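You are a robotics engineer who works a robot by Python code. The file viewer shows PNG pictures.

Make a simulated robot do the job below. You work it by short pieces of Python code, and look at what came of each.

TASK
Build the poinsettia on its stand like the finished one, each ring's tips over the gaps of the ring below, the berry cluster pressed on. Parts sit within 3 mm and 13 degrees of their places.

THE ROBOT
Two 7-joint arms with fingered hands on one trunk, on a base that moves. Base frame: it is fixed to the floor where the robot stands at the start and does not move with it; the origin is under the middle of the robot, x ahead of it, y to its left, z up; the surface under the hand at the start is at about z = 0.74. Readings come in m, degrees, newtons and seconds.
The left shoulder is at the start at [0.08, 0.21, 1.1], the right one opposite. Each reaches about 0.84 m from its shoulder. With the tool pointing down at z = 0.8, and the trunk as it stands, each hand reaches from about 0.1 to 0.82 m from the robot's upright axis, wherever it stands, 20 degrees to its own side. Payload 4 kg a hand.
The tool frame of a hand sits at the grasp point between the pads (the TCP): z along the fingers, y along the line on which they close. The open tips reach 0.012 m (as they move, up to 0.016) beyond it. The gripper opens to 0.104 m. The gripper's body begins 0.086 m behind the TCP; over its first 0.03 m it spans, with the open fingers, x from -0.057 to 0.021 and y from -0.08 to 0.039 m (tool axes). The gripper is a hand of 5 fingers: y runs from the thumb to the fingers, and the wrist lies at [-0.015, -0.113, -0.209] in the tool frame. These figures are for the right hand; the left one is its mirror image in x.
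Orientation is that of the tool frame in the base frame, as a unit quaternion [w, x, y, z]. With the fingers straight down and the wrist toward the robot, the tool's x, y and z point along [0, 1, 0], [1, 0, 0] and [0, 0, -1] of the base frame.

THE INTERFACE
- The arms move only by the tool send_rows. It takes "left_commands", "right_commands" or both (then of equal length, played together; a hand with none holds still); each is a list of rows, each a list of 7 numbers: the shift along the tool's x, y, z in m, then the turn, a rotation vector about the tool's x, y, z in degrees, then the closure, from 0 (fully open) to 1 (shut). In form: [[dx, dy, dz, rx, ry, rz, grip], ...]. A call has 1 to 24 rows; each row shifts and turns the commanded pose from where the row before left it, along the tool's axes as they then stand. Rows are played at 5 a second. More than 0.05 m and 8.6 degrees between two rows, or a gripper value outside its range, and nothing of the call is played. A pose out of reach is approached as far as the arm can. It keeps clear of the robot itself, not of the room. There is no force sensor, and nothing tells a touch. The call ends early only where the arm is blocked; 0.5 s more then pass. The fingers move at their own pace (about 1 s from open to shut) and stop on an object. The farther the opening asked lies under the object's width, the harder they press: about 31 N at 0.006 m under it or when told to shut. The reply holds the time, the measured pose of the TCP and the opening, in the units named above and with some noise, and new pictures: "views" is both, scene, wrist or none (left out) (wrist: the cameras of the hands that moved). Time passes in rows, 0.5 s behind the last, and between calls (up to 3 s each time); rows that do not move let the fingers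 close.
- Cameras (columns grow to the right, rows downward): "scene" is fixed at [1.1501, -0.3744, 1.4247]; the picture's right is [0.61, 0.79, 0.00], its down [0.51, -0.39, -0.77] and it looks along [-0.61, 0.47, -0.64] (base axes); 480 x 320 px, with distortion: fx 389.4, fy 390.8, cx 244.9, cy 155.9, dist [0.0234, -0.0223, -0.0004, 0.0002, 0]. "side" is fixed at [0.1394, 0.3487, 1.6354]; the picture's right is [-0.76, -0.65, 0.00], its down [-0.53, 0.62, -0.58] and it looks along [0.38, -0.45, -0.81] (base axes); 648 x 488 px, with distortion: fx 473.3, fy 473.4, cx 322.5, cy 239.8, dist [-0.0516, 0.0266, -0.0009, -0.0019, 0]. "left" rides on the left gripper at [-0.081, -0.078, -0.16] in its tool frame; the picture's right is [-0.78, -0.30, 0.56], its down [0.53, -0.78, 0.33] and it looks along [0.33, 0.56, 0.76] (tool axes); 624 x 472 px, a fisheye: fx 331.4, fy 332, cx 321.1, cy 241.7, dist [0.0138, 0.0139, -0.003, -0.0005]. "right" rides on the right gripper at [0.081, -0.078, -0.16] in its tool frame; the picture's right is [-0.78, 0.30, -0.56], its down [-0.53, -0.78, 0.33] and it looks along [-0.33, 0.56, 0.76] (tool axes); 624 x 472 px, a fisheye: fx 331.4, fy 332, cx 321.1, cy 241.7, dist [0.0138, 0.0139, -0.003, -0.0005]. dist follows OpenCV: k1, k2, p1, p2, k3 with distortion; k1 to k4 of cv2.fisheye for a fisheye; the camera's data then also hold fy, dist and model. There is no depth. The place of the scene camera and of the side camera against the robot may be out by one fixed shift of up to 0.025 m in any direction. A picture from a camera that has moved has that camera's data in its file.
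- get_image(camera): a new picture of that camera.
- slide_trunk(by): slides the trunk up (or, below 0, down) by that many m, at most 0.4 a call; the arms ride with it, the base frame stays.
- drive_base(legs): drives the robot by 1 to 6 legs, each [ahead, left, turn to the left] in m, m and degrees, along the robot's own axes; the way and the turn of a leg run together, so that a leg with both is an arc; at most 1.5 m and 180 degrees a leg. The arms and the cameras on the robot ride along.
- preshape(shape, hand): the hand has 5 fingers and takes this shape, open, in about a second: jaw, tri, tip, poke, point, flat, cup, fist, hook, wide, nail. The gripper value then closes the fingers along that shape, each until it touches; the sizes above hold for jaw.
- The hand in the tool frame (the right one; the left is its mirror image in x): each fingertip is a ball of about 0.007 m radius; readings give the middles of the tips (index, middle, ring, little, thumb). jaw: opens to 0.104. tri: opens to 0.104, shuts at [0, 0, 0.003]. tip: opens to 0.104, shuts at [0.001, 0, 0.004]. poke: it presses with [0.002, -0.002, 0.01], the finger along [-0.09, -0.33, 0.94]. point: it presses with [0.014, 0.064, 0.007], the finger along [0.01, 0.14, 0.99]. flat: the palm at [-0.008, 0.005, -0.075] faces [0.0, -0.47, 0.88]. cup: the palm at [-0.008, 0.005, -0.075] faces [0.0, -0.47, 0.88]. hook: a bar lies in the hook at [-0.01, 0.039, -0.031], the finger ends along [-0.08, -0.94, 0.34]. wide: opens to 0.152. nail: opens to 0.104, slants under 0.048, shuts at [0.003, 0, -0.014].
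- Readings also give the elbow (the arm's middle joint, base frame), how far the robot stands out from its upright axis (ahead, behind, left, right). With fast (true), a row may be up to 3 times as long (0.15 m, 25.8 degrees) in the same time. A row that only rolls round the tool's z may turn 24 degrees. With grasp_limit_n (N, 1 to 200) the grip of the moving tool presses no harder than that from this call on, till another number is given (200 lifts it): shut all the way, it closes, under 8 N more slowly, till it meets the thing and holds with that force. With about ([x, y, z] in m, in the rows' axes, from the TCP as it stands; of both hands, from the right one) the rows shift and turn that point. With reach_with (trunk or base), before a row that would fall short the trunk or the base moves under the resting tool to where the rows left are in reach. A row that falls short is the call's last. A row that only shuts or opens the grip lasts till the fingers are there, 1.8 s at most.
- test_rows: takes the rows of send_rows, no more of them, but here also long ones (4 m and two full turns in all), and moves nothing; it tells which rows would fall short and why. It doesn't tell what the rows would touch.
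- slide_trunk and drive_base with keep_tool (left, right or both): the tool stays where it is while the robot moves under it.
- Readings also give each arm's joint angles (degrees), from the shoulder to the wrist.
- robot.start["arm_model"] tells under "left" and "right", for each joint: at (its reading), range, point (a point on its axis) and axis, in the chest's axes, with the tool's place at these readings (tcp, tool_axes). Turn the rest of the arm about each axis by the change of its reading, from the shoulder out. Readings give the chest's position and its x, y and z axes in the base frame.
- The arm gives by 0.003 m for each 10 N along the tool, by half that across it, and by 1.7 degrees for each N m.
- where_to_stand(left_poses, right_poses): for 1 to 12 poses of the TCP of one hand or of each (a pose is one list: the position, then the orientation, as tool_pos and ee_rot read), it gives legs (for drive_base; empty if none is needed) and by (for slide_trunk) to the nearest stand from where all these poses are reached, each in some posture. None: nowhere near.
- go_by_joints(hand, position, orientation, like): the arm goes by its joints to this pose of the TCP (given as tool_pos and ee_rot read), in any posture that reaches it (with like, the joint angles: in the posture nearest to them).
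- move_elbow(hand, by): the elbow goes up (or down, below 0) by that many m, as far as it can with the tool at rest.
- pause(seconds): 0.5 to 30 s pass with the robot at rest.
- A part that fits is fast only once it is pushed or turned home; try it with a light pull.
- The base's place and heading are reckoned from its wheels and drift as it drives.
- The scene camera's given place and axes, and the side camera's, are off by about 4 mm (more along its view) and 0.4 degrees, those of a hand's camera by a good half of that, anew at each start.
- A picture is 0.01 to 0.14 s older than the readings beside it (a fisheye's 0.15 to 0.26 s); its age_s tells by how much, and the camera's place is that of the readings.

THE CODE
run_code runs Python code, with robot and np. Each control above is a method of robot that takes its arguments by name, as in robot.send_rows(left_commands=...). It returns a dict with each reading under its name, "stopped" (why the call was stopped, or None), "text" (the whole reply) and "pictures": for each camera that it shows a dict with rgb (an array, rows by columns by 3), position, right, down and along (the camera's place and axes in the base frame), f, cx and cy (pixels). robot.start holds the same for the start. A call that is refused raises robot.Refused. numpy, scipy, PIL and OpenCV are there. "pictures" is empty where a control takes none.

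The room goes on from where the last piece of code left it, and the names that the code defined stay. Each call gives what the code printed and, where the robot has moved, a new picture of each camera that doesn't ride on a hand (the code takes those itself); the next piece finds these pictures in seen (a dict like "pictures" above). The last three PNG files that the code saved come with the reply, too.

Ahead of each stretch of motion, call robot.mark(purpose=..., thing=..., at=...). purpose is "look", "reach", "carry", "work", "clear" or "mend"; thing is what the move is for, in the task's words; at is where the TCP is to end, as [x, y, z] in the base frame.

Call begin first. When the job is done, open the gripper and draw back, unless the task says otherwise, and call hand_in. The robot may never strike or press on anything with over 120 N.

Request:
begin()

```text
The code runs in /workdir/runs/start0.
t: 0.0
left_tool_pos: [0.5328, 0.3008, 1.0494]
left_ee_rot: [0.0, 0.707, 0.707, -0.001]
left_opening: 0.1039
left_shape: jaw
left_fingertips: [[-0.0066, 0.0591, 0.003], [0.0109, 0.0596, 0.0042], [0.0284, 0.0603, 0.0], [0.0436, 0.0561, -0.0198], [-0.0005, -0.0584, 0.0017]]
left_joint angles: [37.3, 72.6, -25.4, 92.4, 41.3, -115.5, 12.9]
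left_elbow: [0.2987, 0.3857, 0.9933]
right_tool_pos: [0.5233, -0.2107, 1.0027]
right_ee_rot: [0.0, 0.707, 0.707, 0.0]
right_opening: 0.1037
right_shape: jaw
right_fingertips: [[0.0056, 0.0573, 0.0035], [-0.0107, 0.0588, 0.0041], [-0.0275, 0.0587, 0.0], [-0.0424, 0.0572, -0.0188], [0.0003, -0.0586, 0.0017]]
right_joint angles: [-25.7, 66.3, 35.4, 102.0, -34.3, -115.5, -30.2]
right_elbow: [0.3161, -0.0818, 0.9641]
trunk travel left (down, up): [-0.475, 0.365]
robot x, y, heading: [-0.0007, 0.0014, 0.1]
stands out: [0.608, 0.27, 0.457, 0.295]
chest position: [0.0046, 0.0004, 1.1005]
chest axes: [[1.0, 0.0, -0.003], [0.0, 1.0, -0.0008], [0.003, 0.0008, 1.0]]
at 0 s; pictures: scene, side
```

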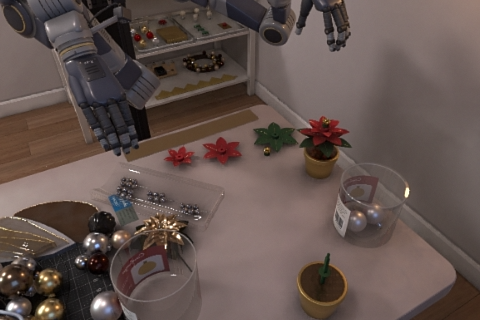

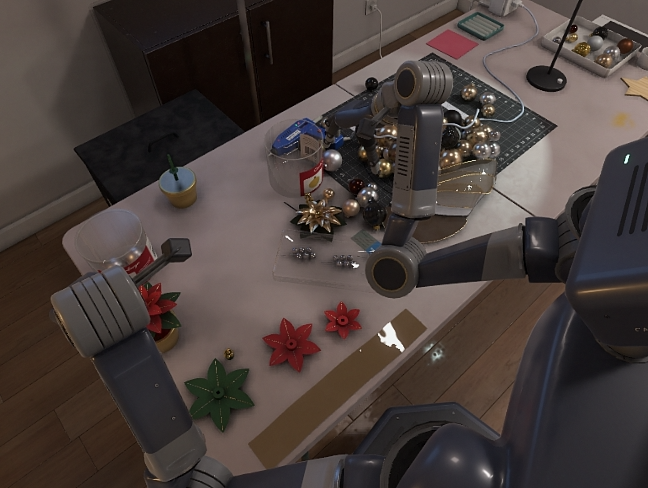

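```python
from PIL import Image
import cv2, json
print(robot.start.keys())
print(robot.start['arm_model'])
P={}
for c in ['scene','side','left','right']:
    r=robot.get_image(camera=c)
    P[c]=r['pictures'][c]
    print(c,{k:v for k,v in P[c].items() if k!='rgb'})
def save(img,name,box=None,s=1):
    im=Image.fromarray(img)
    if box: im=im.crop(box)
    im=im.resize((int(im.width*s),int(im.height*s)),Image.BICUBIC)
    im.save(name)
save(P['scene']['rgb'],'scene.png',(150,100,420,320),5)
save(P['left']['rgb'],'left.png',None,2)
save(P['side']['rgb'],'side.png',(50,130,400,460),4)
```

```text
dict_keys(['stopped', 'text', 't', 'left_tool_pos', 'left_ee_rot', 'left_opening', 'left_shape', 'left_fingertips', 'left_joint angles', 'left_elbow', 'right_tool_pos', 'right_ee_rot', 'right_opening', 'right_shape', 'right_fingertips', 'right_joint angles', 'right_elbow', 'trunk travel left (down, up)', 'robot x, y, heading', 'stands out', 'chest position', 'chest axes', 'pictures', 'arm_model'])
{'left': {'at': [37.32, 72.59, -25.43, 92.45, 41.27, -115.47, 12.95], 'range': [[-107.0, 107.0], [-66.0, 124.0], [-147.0, 147.0], [2.0, 147.0], [-164.0, 164.0], [-115.0, 115.0], [-172.0, 172.0]], 'point': [[0.0765, 0.209, 0.0705], [0.0767, 0.2091, 0.0005], [0.1451, 0.2612, -0.0262], [0.2952, 0.3863, -0.1057], [0.3218, 0.3554, -0.0165], [0.4116, 0.314, 0.1619], [0.4539, 0.3141, 0.1062]], 'axis': [[-0.003, -0.0008, 1.0], [0.6063, -0.7953, 0.0011], [-0.7597, -0.5787, 0.2965], [0.4466, -0.7958, -0.409], [-0.4398, 0.2028, -0.8749], [-0.1782, -0.9745, -0.1363], [-0.6055, -0.0005, 0.7958]], 'slides': [False, False, False, False, False, False, False], 'tcp': [0.526, 0.2992, -0.0468], 'tool_axes': [[-0.0001, 1.0, 0.0006], [1.0, 0.0001, 0.0047], [0.0047, 0.0006, -1.0]]}, 'right': {'at': [-25.71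, 66.26, 35.41, 102.04, -34.34, -115.49, -30.17], 'range': [[-107.0, 107.0], [-66.0, 124.0], [-147.0, 147.0], [2.0, 147.0], [-164.0, 164.0], [-115.0, 115.0], [-172.0, 172.0]], 'point': [[0.0765, -0.211, 0.0702], [0.0767, -0.2109, 0.0002], [0.1511, -0.1751, -0.0358], [0.3136, -0.0841, -0.1348], [0.3298, -0.1339, -0.0519], [0.4034, -0.2267, 0.1142], [0.4457, -0.2267, 0.0585]], 'axis': [[0.003, 0.0008, -1.0], [0.4338, -0.901, 0.0005], [0.8259, 0.3974, -0.3999], [0.1449, -0.8351, -0.5306], [0.3606, -0.4548, 0.8143], [-0.4001, -0.8641, -0.3055], [0.6054, 0.0011, -0.7959]], 'slides': [False, False, False, False, False, False, False], 'tcp': [0.5178, -0.2114, -0.0944], 'tool_axes': [[0.0, 1.0, 0.0014], [1.0, 0.0, 0.0045], [0.0045, 0.0014, -1.0]]}}
scene {'position': array([ 1.1501, -0.3744,  1.4247]), 'right': array([0.6124, 0.7906, 0.    ]), 'down': array([ 0.5054, -0.3915, -0.7689]), 'along': array([-0.6079,  0.4709, -0.6393]), 'f': 389.4, 'cx': 244.9, 'cy': 155.9, 'fy': 390.8, 'dist': array([ 0.0234, -0.0223, -0.0004,  0.0002,  0.    ]), 'model': 'radial', 'age_s': 0.107}
side {'position': array([0.1394, 0.3487, 1.6354]), 'right': array([-0.7616, -0.6481,  0.    ]), 'down': array([-0.5257,  0.6178, -0.5848]), 'along': array([ 0.379 , -0.4454, -0.8112]), 'f': 473.3, 'cx': 322.5, 'cy': 239.8, 'fy': 473.4, 'dist': array([-0.0516,  0.0266, -0.0009, -0.0019,  0.    ]), 'model': 'radial', 'age_s': 0.114}
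left {'position': array([0.4544, 0.2204, 1.2099]), 'right': array([-0.2976, -0.7764, -0.5555]), 'down': array([-0.7766,  0.5353, -0.3321]), 'along': array([ 0.5552,  0.3326, -0.7623]), 'f': 331.4, 'cx': 321.1, 'cy': 241.7, 'fy': 332.0, 'dist': array([ 0.0138,  0.0139, -0.003 , -0.0005]), 'model': 'fisheye', 'age_s': 0.155}
right {'position': array([ 0.4472, -0.128 ,  1.1625]), 'right': array([ 0.2967, -0.7753,  0.5576]), 'down': array([-0.7772, -0.5354, -0.3308]), 'along': array([ 0.5549, -0.3353, -0.7614]), 'f': 331.4, 'cx': 321.1, 'cy': 241.7, 'fy': 332.0, 'dist': array([ 0.0138,  0.0139, -0.003 , -0.0005]), 'model': 'fisheye', 'age_s': 0.204}
at 0 s; pictures: scene.png, left.png, side.png
```

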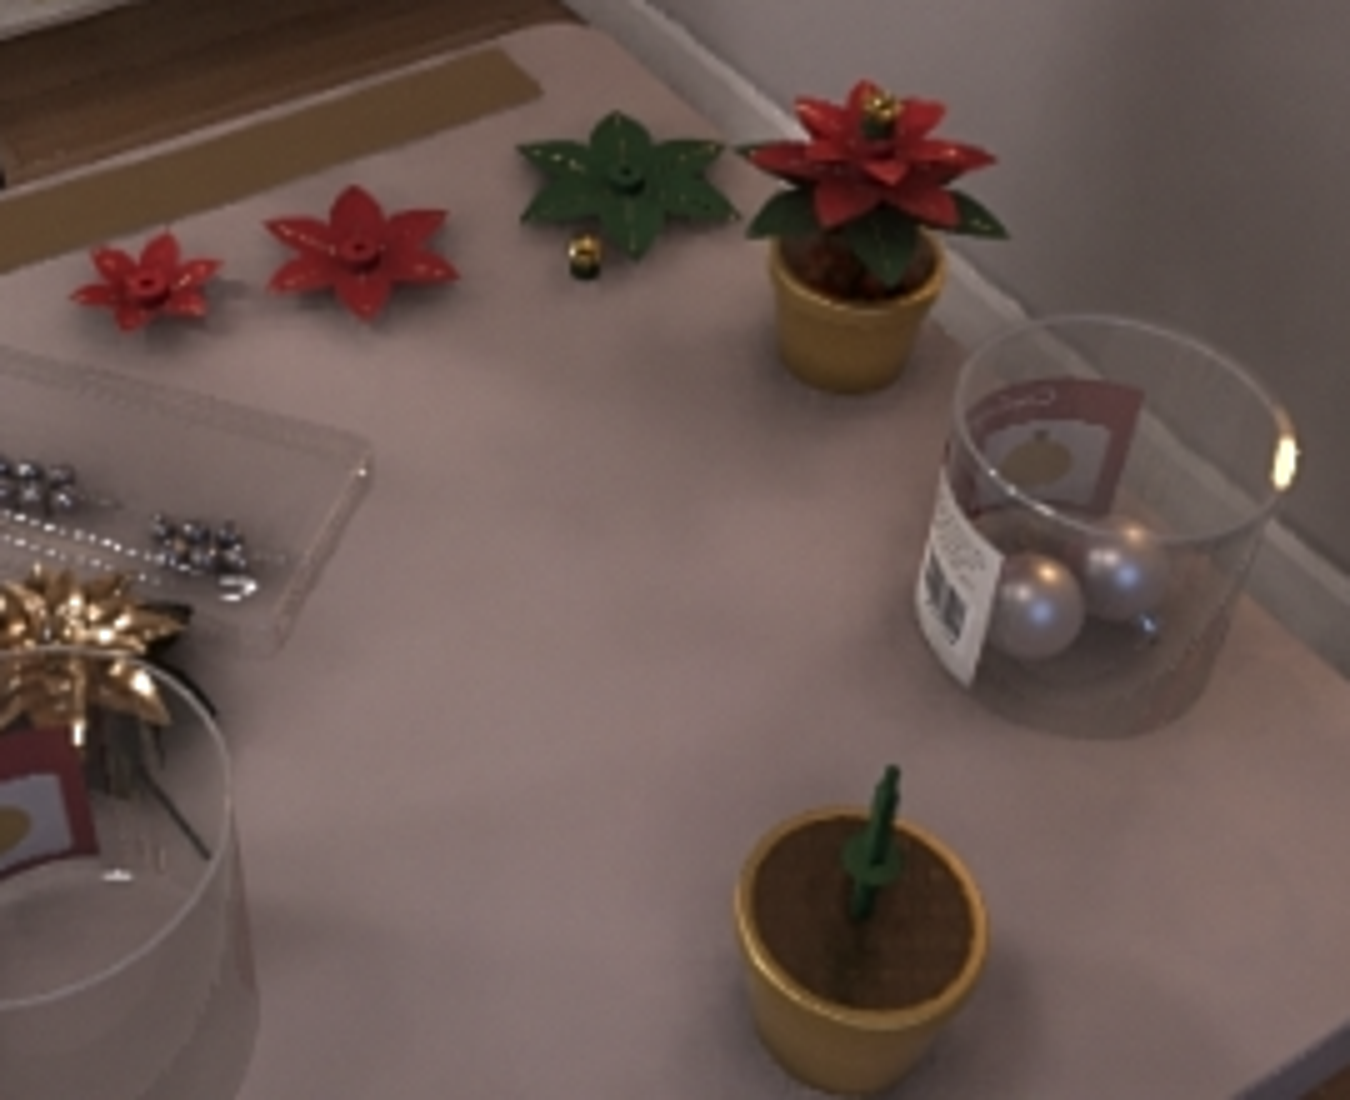

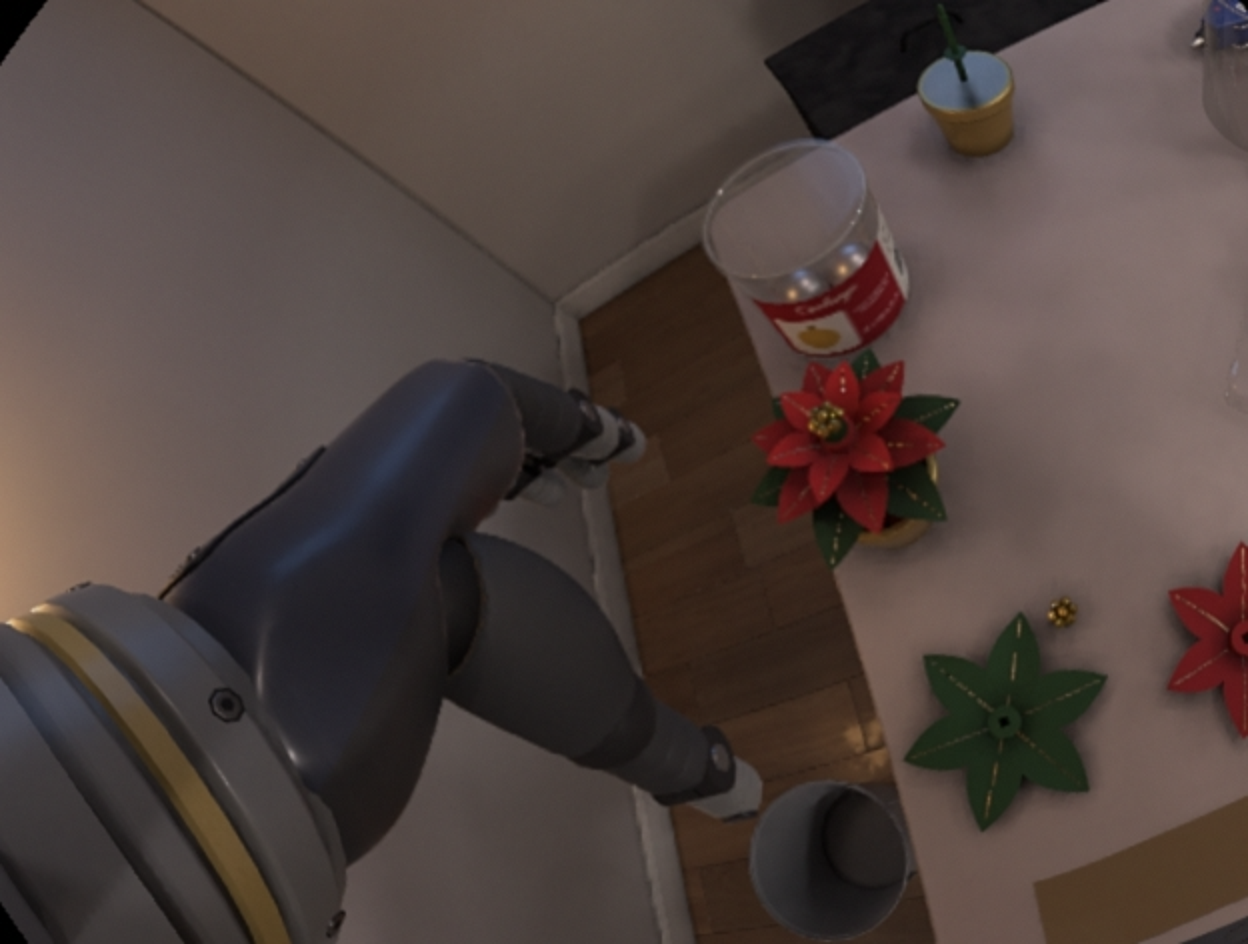

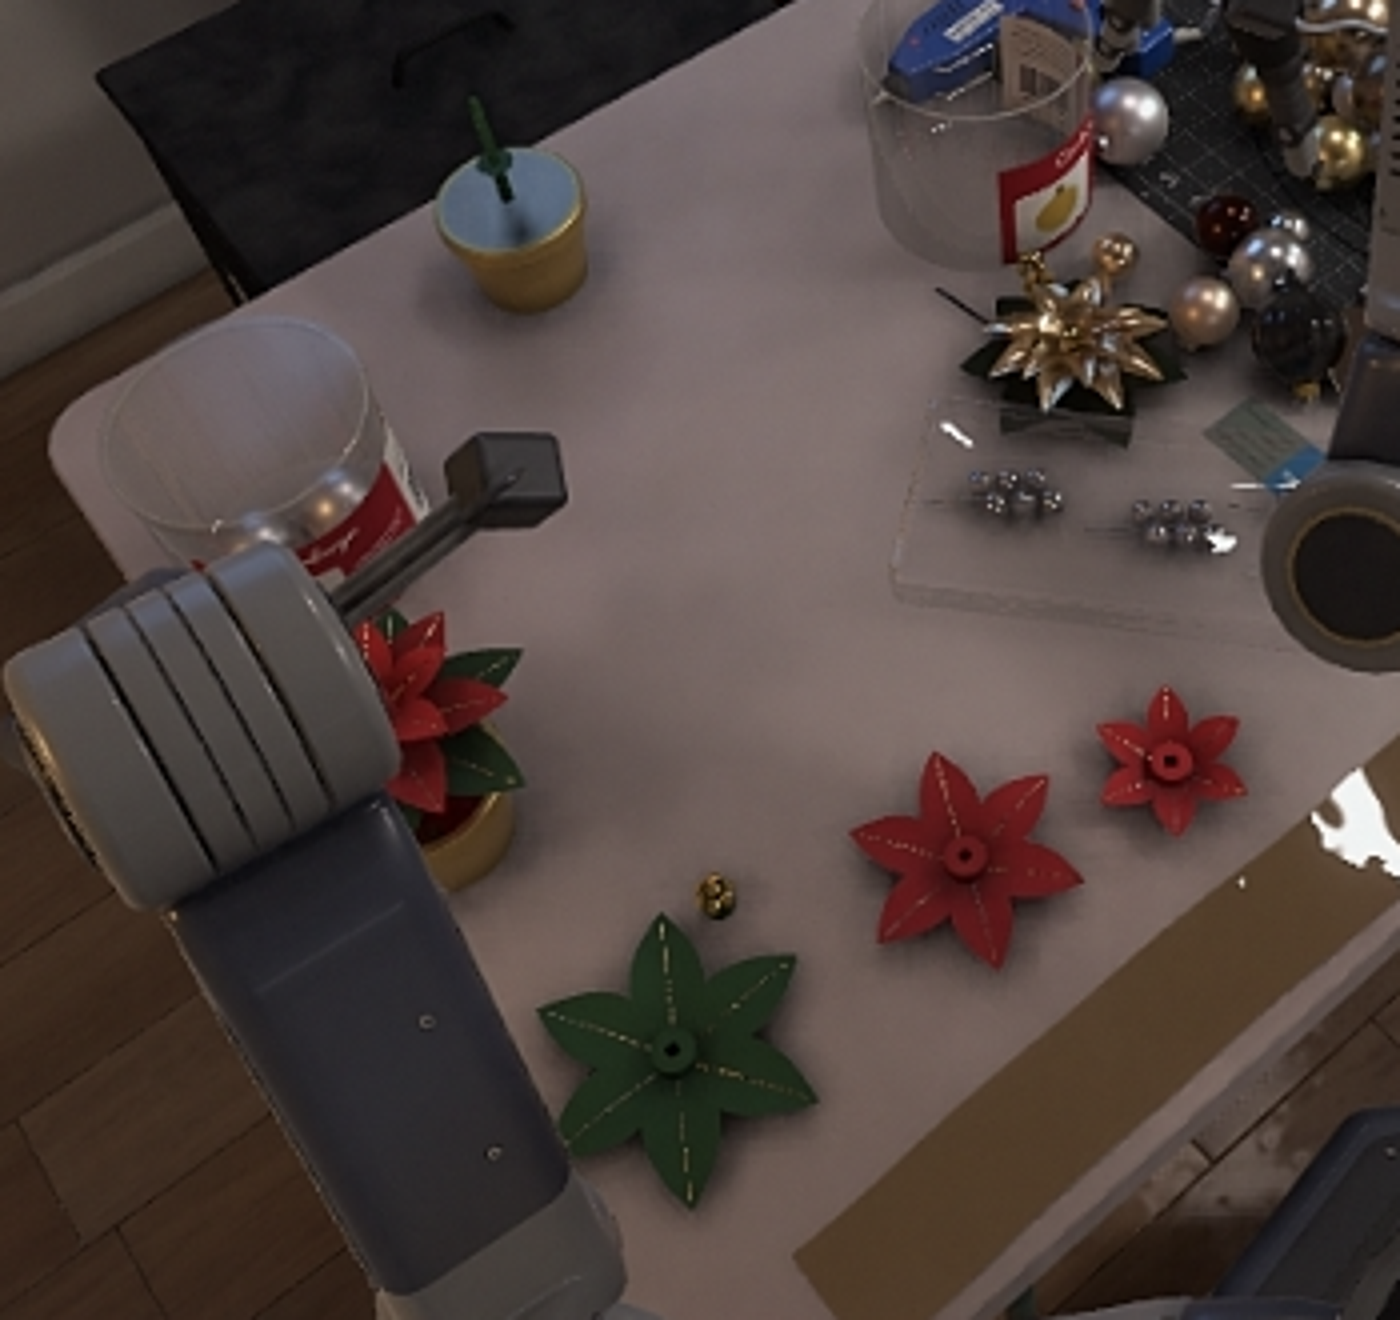

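```python
def grab(c,n=8):
    ims=[];pos=[]
    for i in range(n):
        r=robot.get_image(camera=c); p=r['pictures'][c]
        ims.append(p['rgb'].astype(np.float32))
    p=dict(p); p['rgbf']=np.mean(ims,0); p['rgb']=np.clip(p['rgbf'],0,255).astype(np.uint8)
    p['reading']=r
    return p
import time
t0=time.time()
for c in ['scene','side','left','right']:
    P[c]=grab(c,8)
print(time.time()-t0, P['right']['reading'].get('t'))
def crop(p,box,s,gam=0.75):
    a=p['rgbf'] if 'rgbf' in p else p['rgb'].astype(np.float32)
    x0,y0,x1,y1=box
    a=a[y0:y1,x0:x1]
    a=255*(np.clip(a,0,255)/255)**gam
    a=cv2.resize(a,None,fx=s,fy=s,interpolation=cv2.INTER_CUBIC)
    return np.clip(a,0,255).astype(np.uint8)
def grid(p,box,s,gam=0.75,step=10):
    a=crop(p,box,s,gam).copy()
    x0,y0,x1,y1=box
    for x in range((x0//step+1)*step,x1,step):
        X=int((x-x0+0.5)*s); cv2.line(a,(X,0),(X,8),(255,255,0),1); cv2.putText(a,str(x),(X-12,20),0,0.4,(255,255,0),1)
    for y in range((y0//step+1)*step,y1,step):
        Y=int((y-y0+0.5)*s); cv2.line(a,(0,Y),(8,Y),(255,255,0),1); cv2.putText(a,str(y),(10,Y+4),0,0.4,(255,255,0),1)
    return a
def mont(ims,name,cols=None):
    cols=cols or len(ims)
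    H=max(i.shape[0] for i in ims); W=max(i.shape[1] for i in ims)
    rows=(len(ims)+cols-1)//cols
    o=np.zeros((H*rows,W*cols,3),np.uint8)
    for k,i in enumerate(ims):
        o[(k//cols)*H:(k//cols)*H+i.shape[0],(k%cols)*W:(k%cols)*W+i.shape[1]]=i
    Image.fromarray(o).save(name)
save(P['right']['rgb'],'right.png',None,2)
mont([grid(P['scene'],(290,245,355,320),9),grid(P['side'],(150,145,210,215),9),grid(P['left'],(450,0,520,80),9)],'stand.png')
mont([grid(P['scene'],(290,105,360,185),9),grid(P['left'],(370,165,490,290),6)],'fin.png')
```

```text
12.40358853340149 None
at 0 s; pictures: right.png, stand.png, fin.png
```

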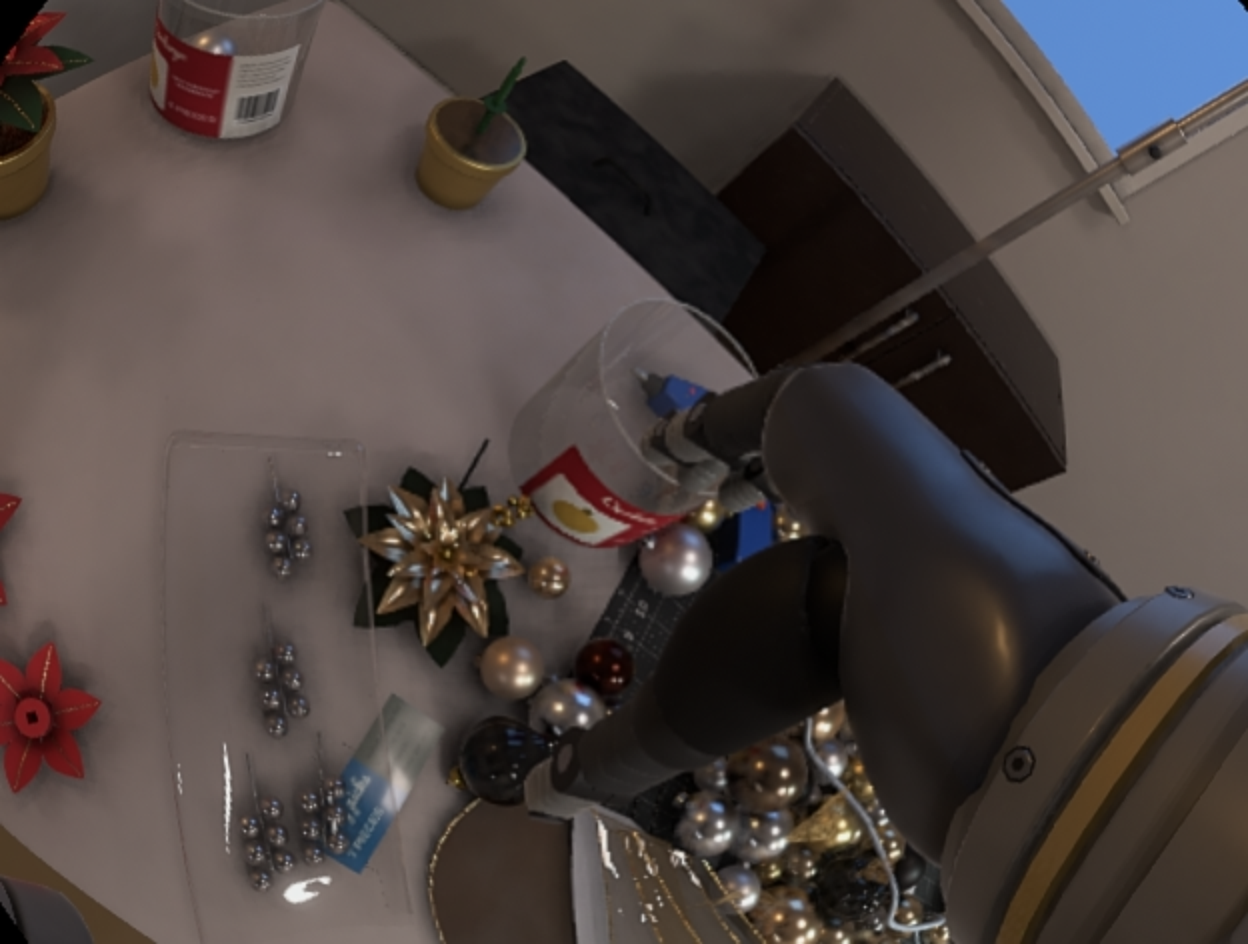

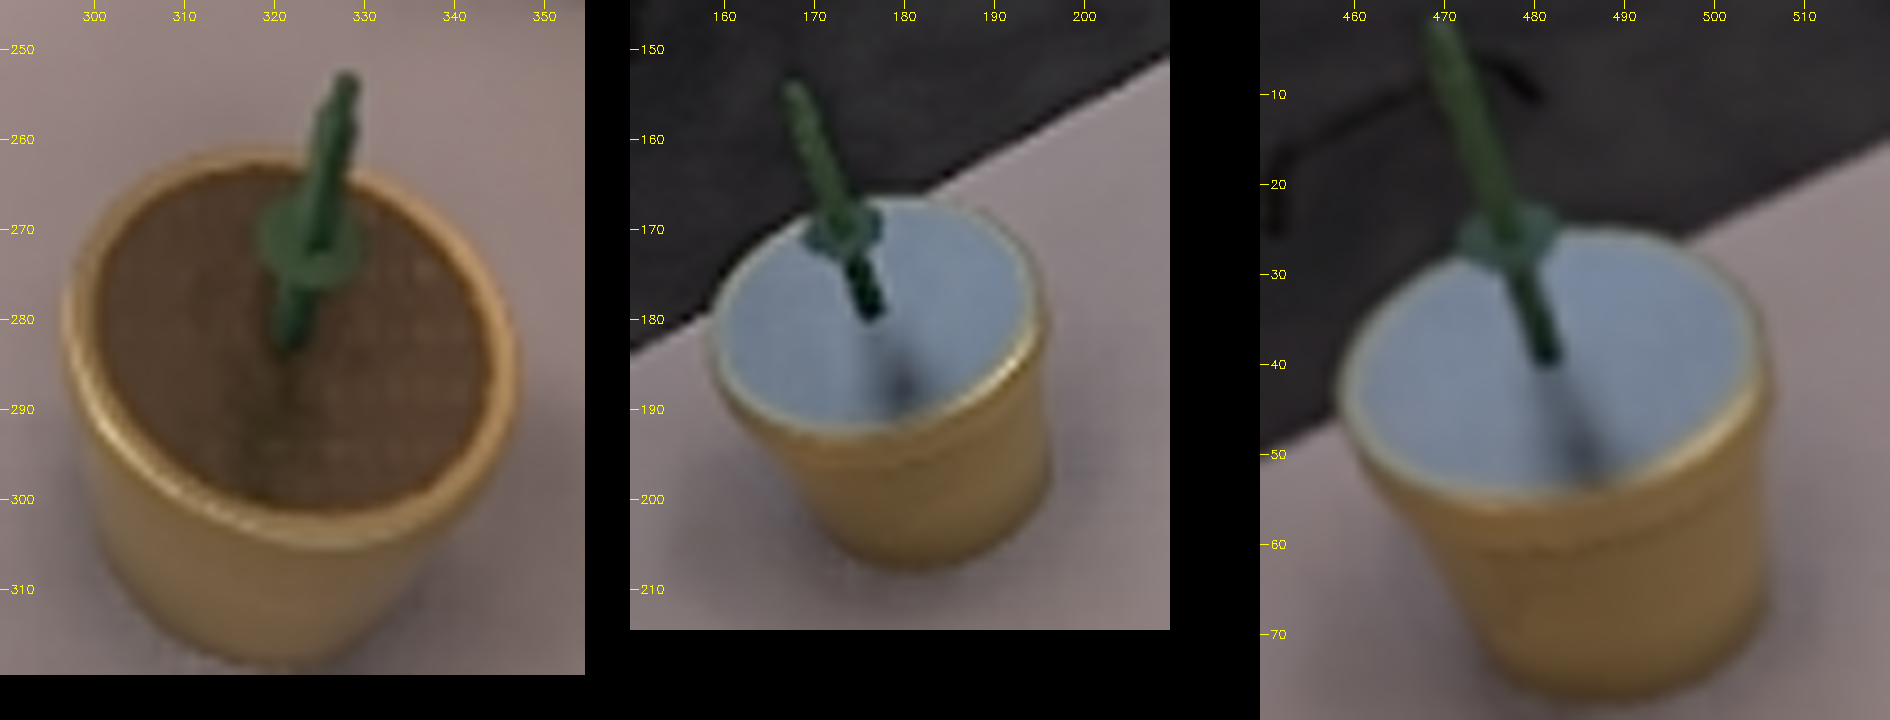

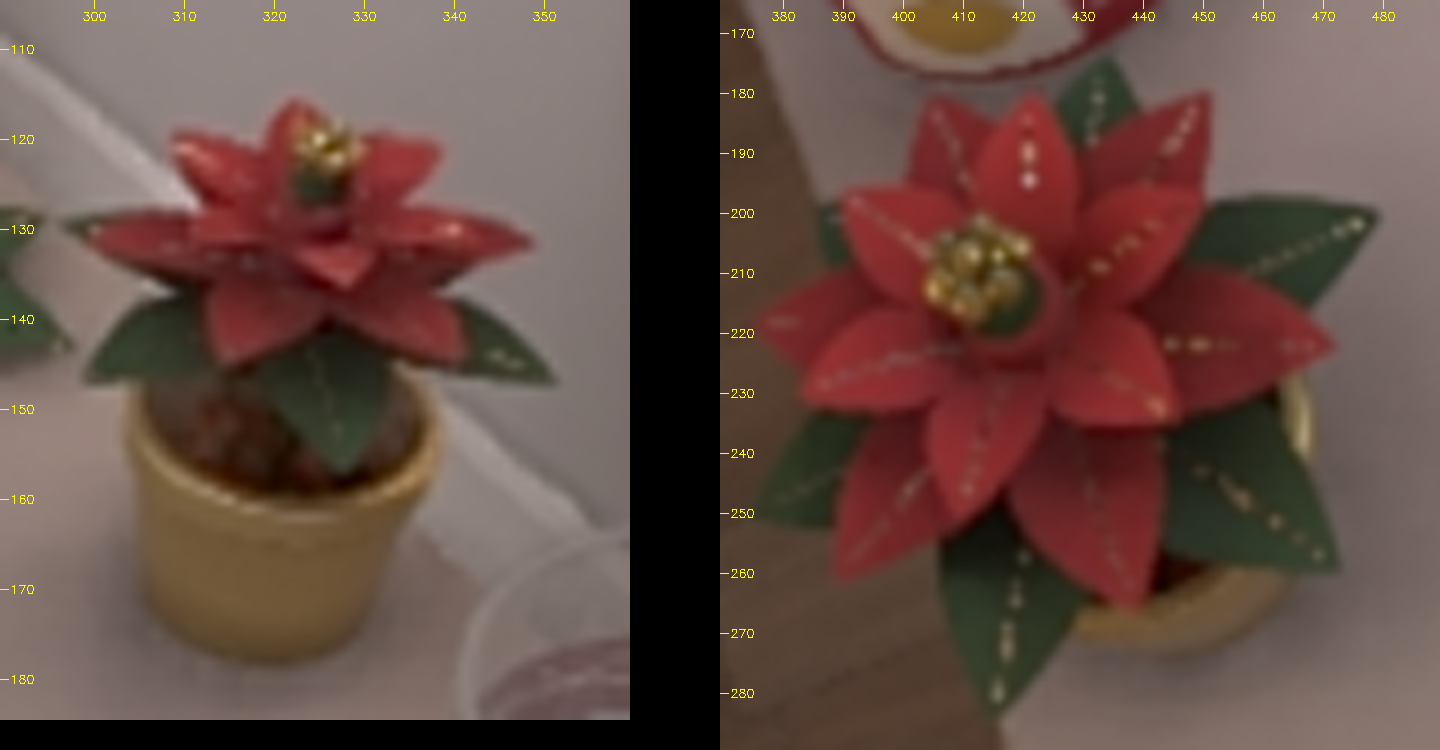

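```python
from scipy.spatial.transform import Rotation as Rot
from scipy.optimize import least_squares
def camR(p):
    R=np.array([p['right'],p['down'],p['along']],float)
    u,s,vt=np.linalg.svd(R); return u@vt
def proj(p,X):
    X=np.atleast_2d(np.array(X,float)); c=(X-p['position'])@camR(p).T
    if p['model']=='fisheye':
        r=np.hypot(c[:,0],c[:,1]); th=np.arctan2(r,c[:,2]); k=p['dist']
        td=th*(1+k[0]*th**2+k[1]*th**4+k[2]*th**6+k[3]*th**8)
        x=c[:,0]/np.maximum(r,1e-12)*td; y=c[:,1]/np.maximum(r,1e-12)*td
    else:
        a=c[:,0]/c[:,2]; b=c[:,1]/c[:,2]; r2=a*a+b*b; k1,k2,p1,p2,k3=p['dist']
        g=1+k1*r2+k2*r2**2+k3*r2**3
        x=a*g+2*p1*a*b+p2*(r2+2*a*a); y=b*g+p1*(r2+2*b*b)+2*p2*a*b
    return np.c_[p['f']*x+p['cx'],p['fy']*y+p['cy']]
def ray(p,uv):
    K=np.array([[p['f'],0,p['cx']],[0,p['fy'],p['cy']],[0,0,1]]); q=np.array(uv,float).reshape(-1,1,2)
    if p['model']=='fisheye': n=cv2.fisheye.undistortPoints(q,K,np.array(p['dist'],float))
    else: n=cv2.undistortPoints(q,K,np.array(p['dist'],float))
    d=np.c_[n.reshape(-1,2),np.ones(len(q))]@camR(p)
    return d/np.linalg.norm(d,axis=1,keepdims=True)
def onz(p,uv,z):
    d=ray(p,uv); return p['position']+d*((z-p['position'][2])/d[:,2])[:,None]
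def tri(obs):
    A=np.zeros((3,3));b=np.zeros(3)
    for p,uv in obs:
        d=ray(p,uv)[0]; M=np.eye(3)-np.outer(d,d); A+=M; b+=M@p['position']
    X=np.linalg.solve(A,b)
    return X,[np.round(proj(p,X)[0]-uv,1) for p,uv in obs]
np.set_printoptions(precision=4,suppress=True,linewidth=160)
mont([grid(P['scene'],(160,115,305,172),12)],'a.png')
mont([grid(P['side'],(178,295,368,440),9)],'b.png')
mont([grid(P['left'],(445,265,624,420),7),grid(P['right'],(0,240,60,400),7)],'c.png')
```

```text
at 0 s; pictures: a.png, b.png
```

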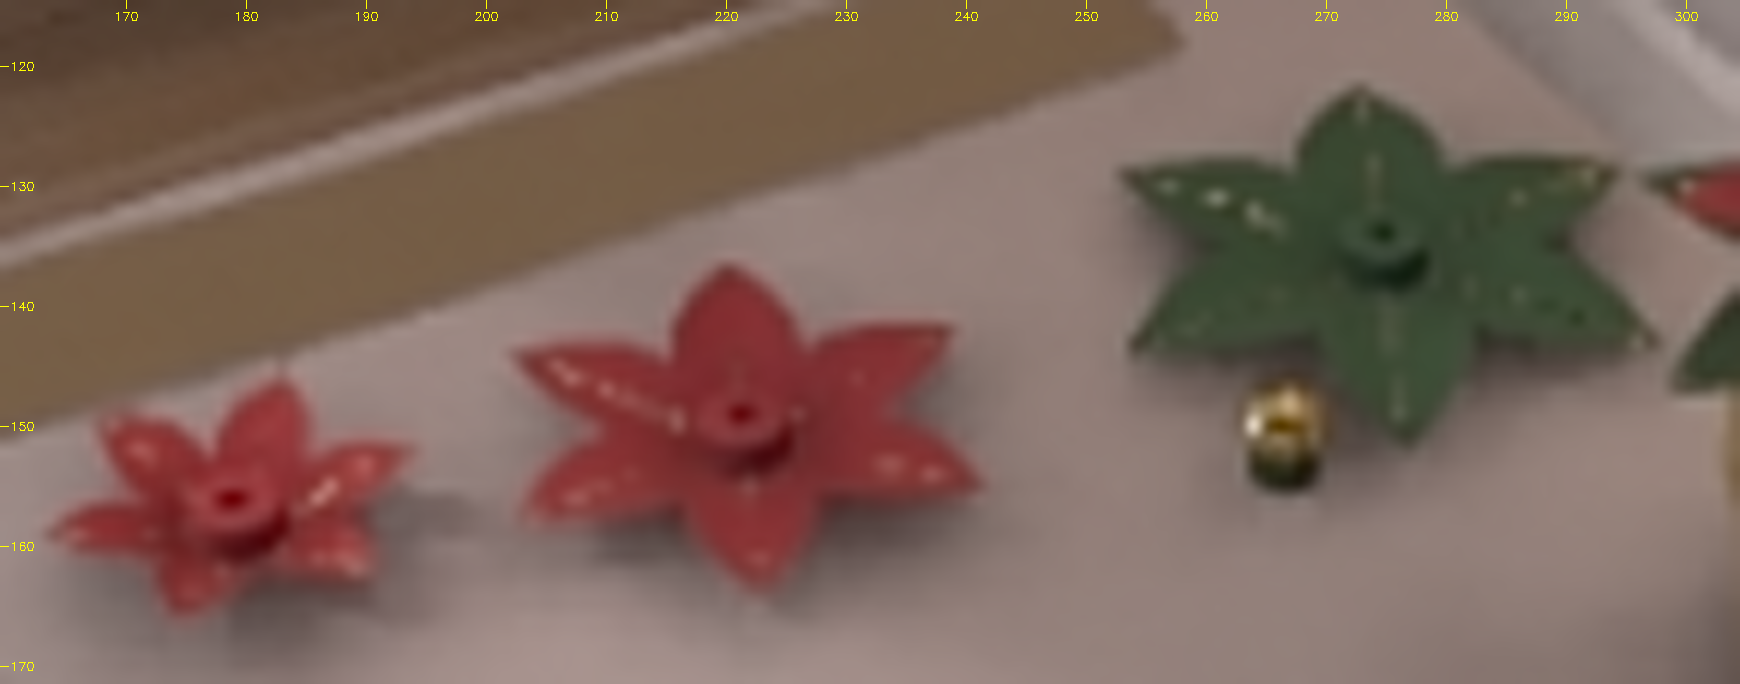

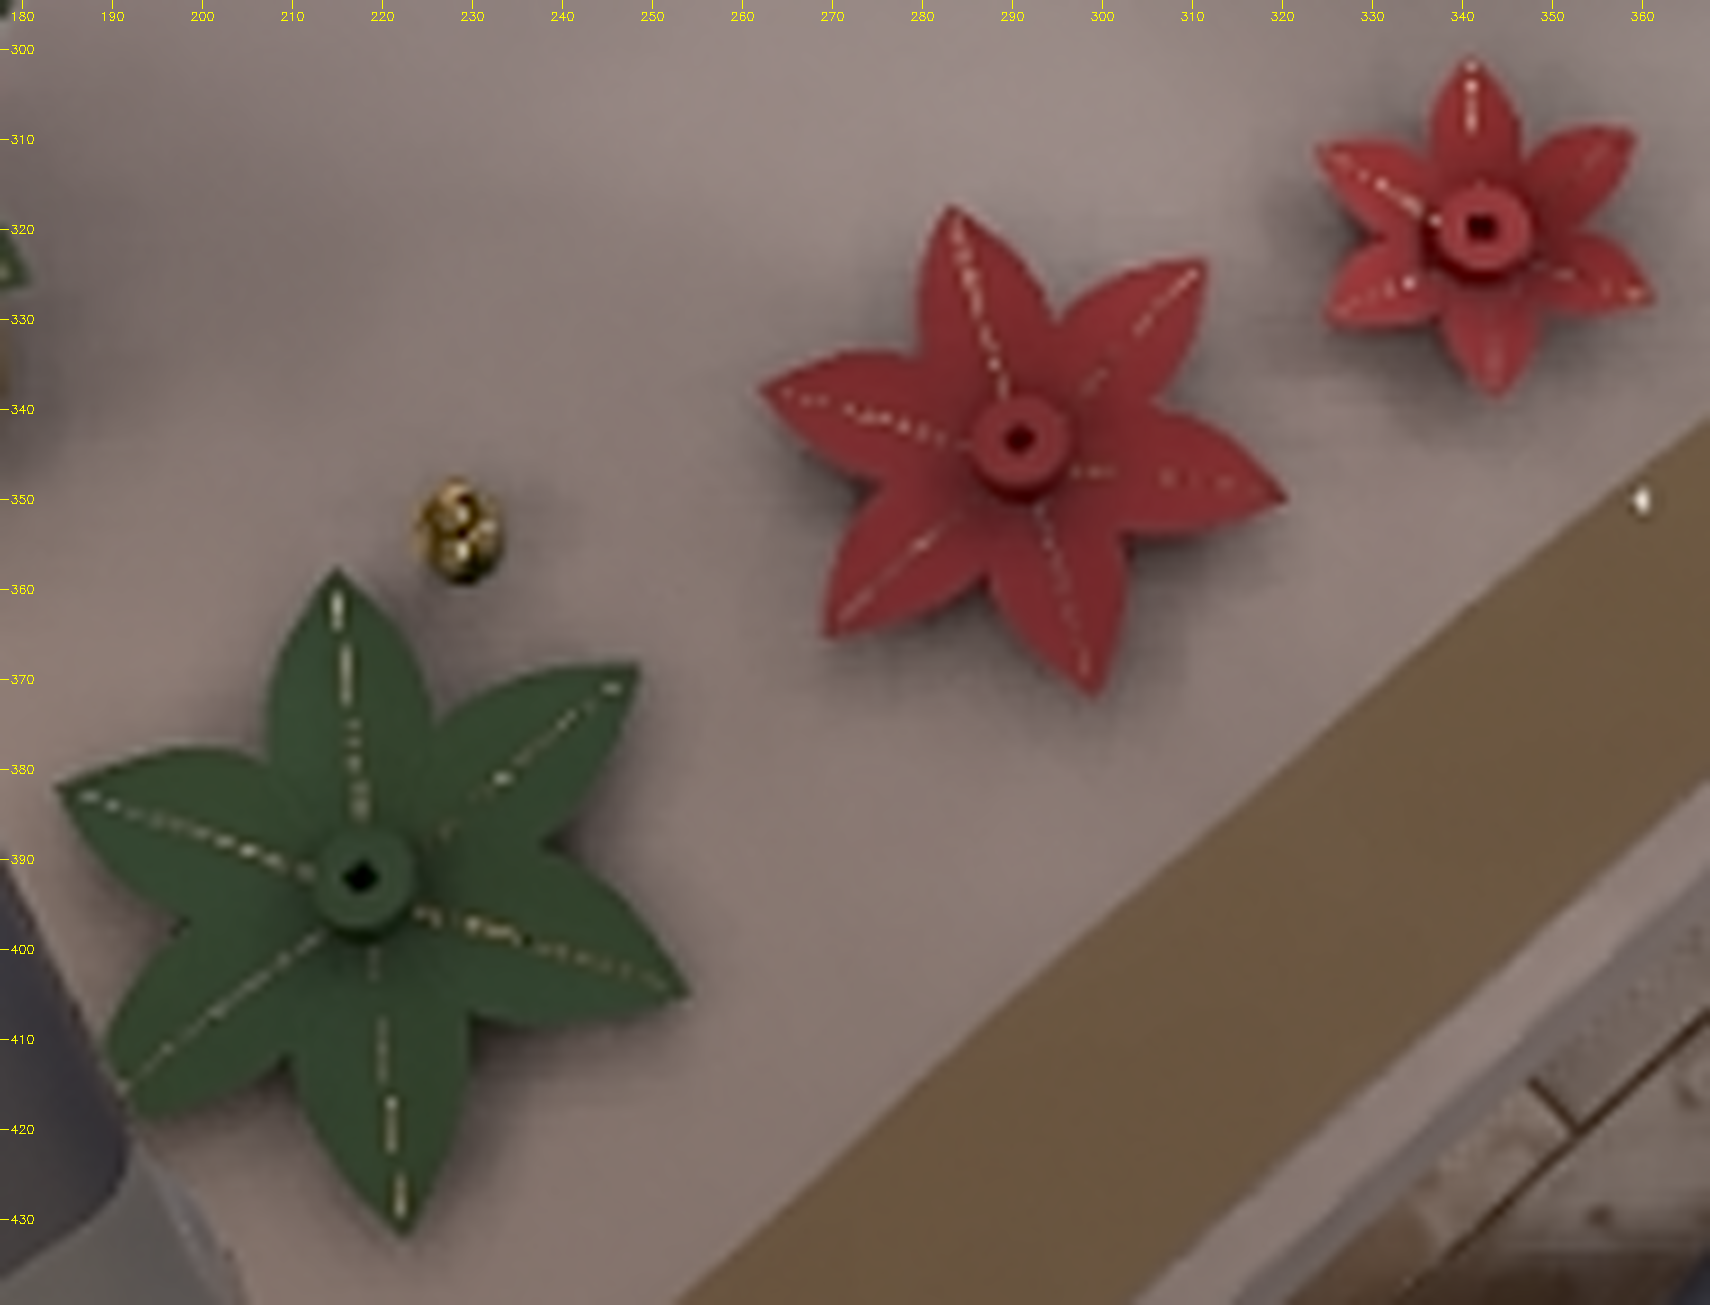

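View /workdir/runs/start0/c.png

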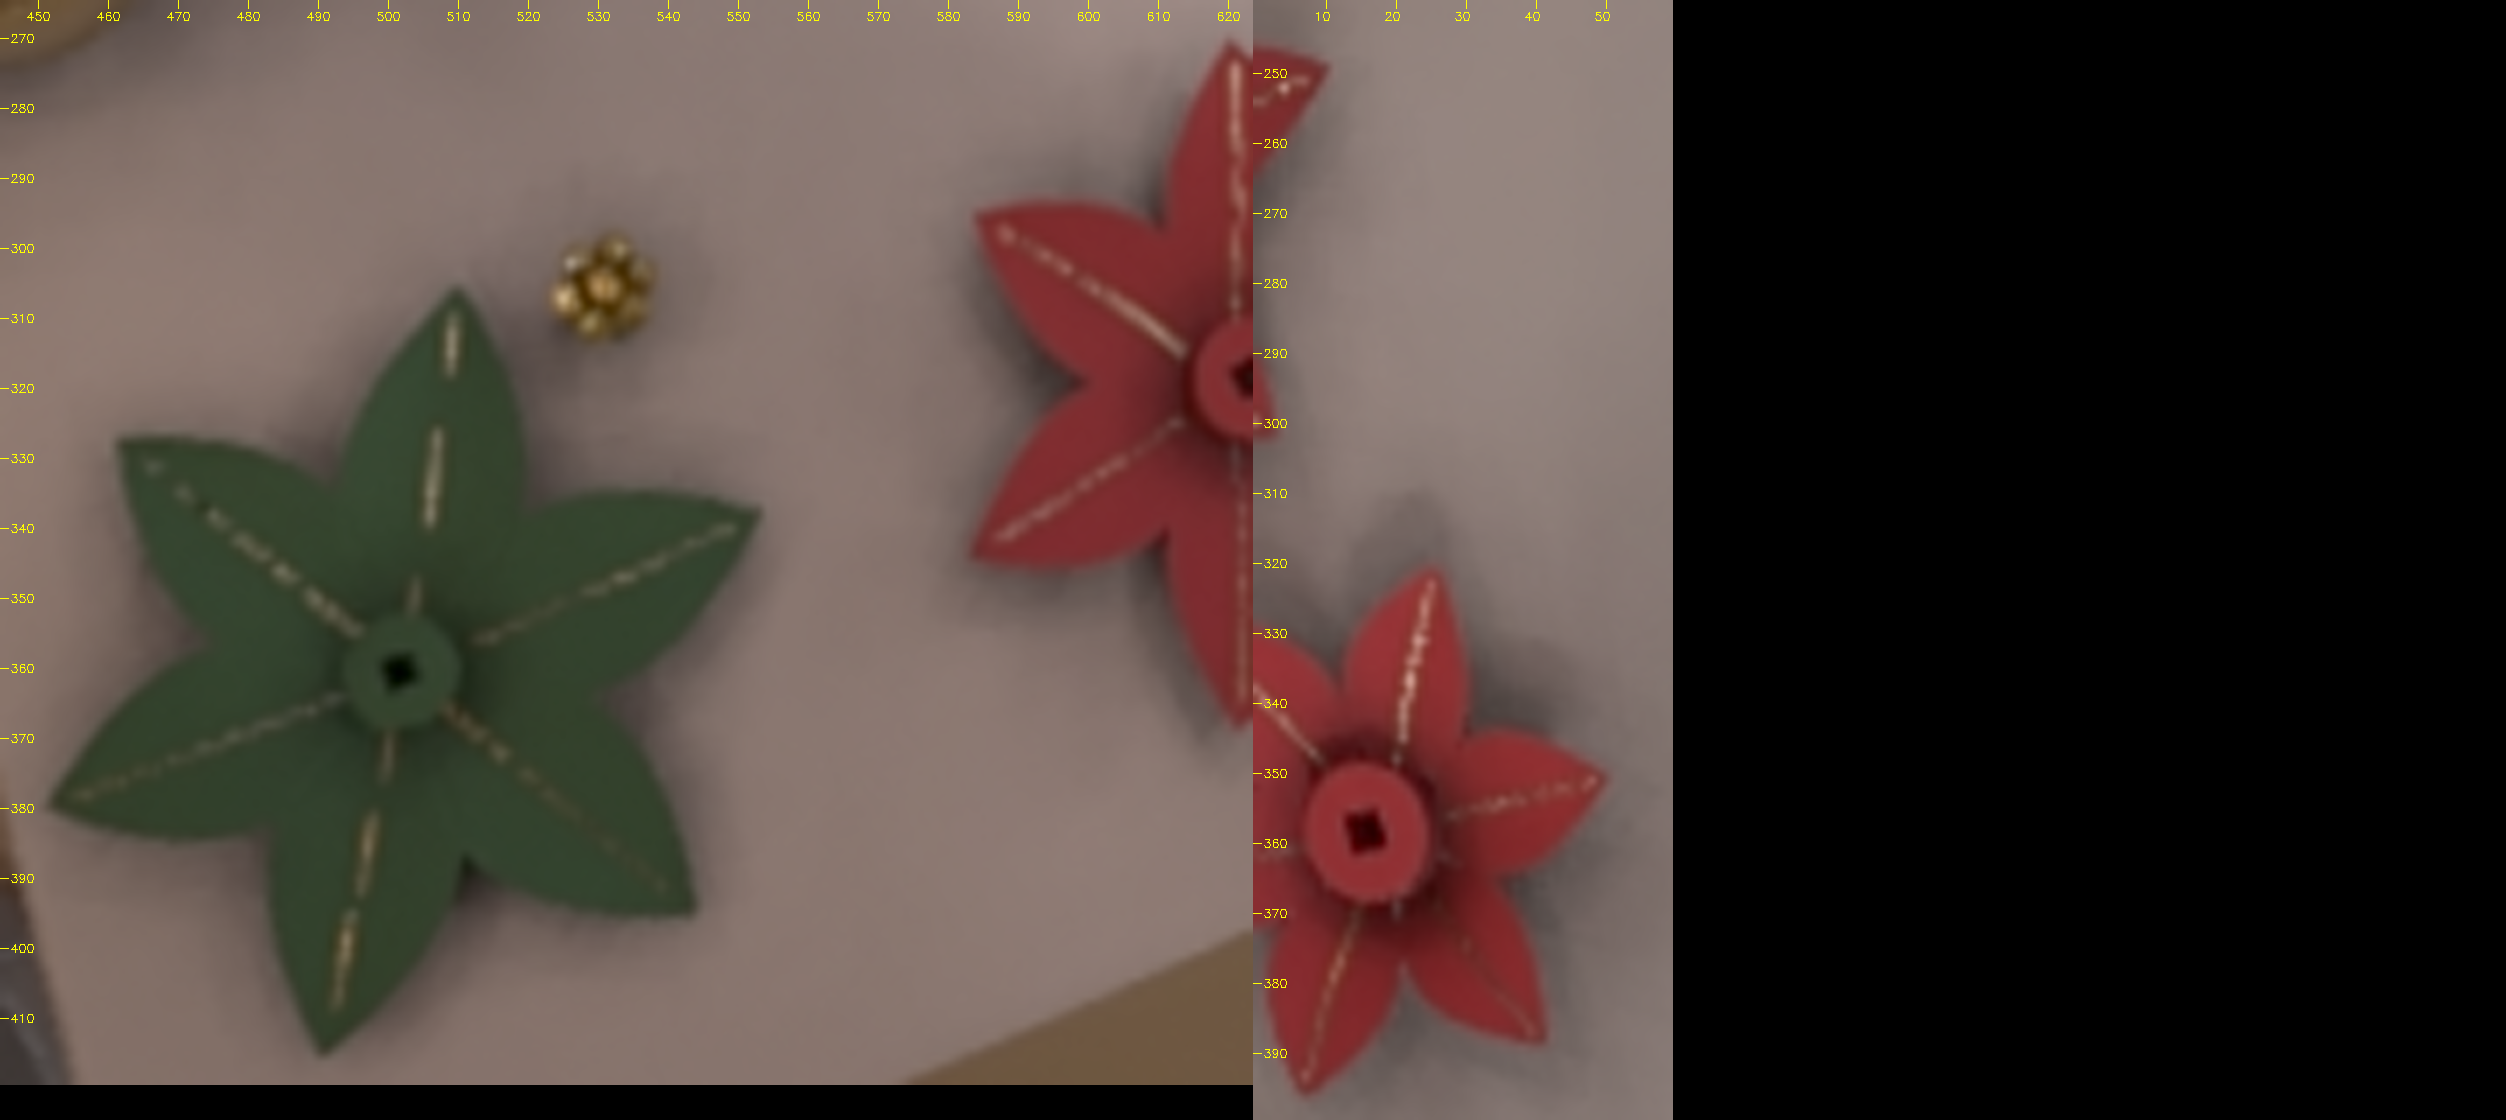

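```python
mont([grid(P['right'],(200,20,275,110),10),grid(P['right'],(0,0,60,115),8)],'a.png')
```

```text
at 0 s; pictures: a.png
```

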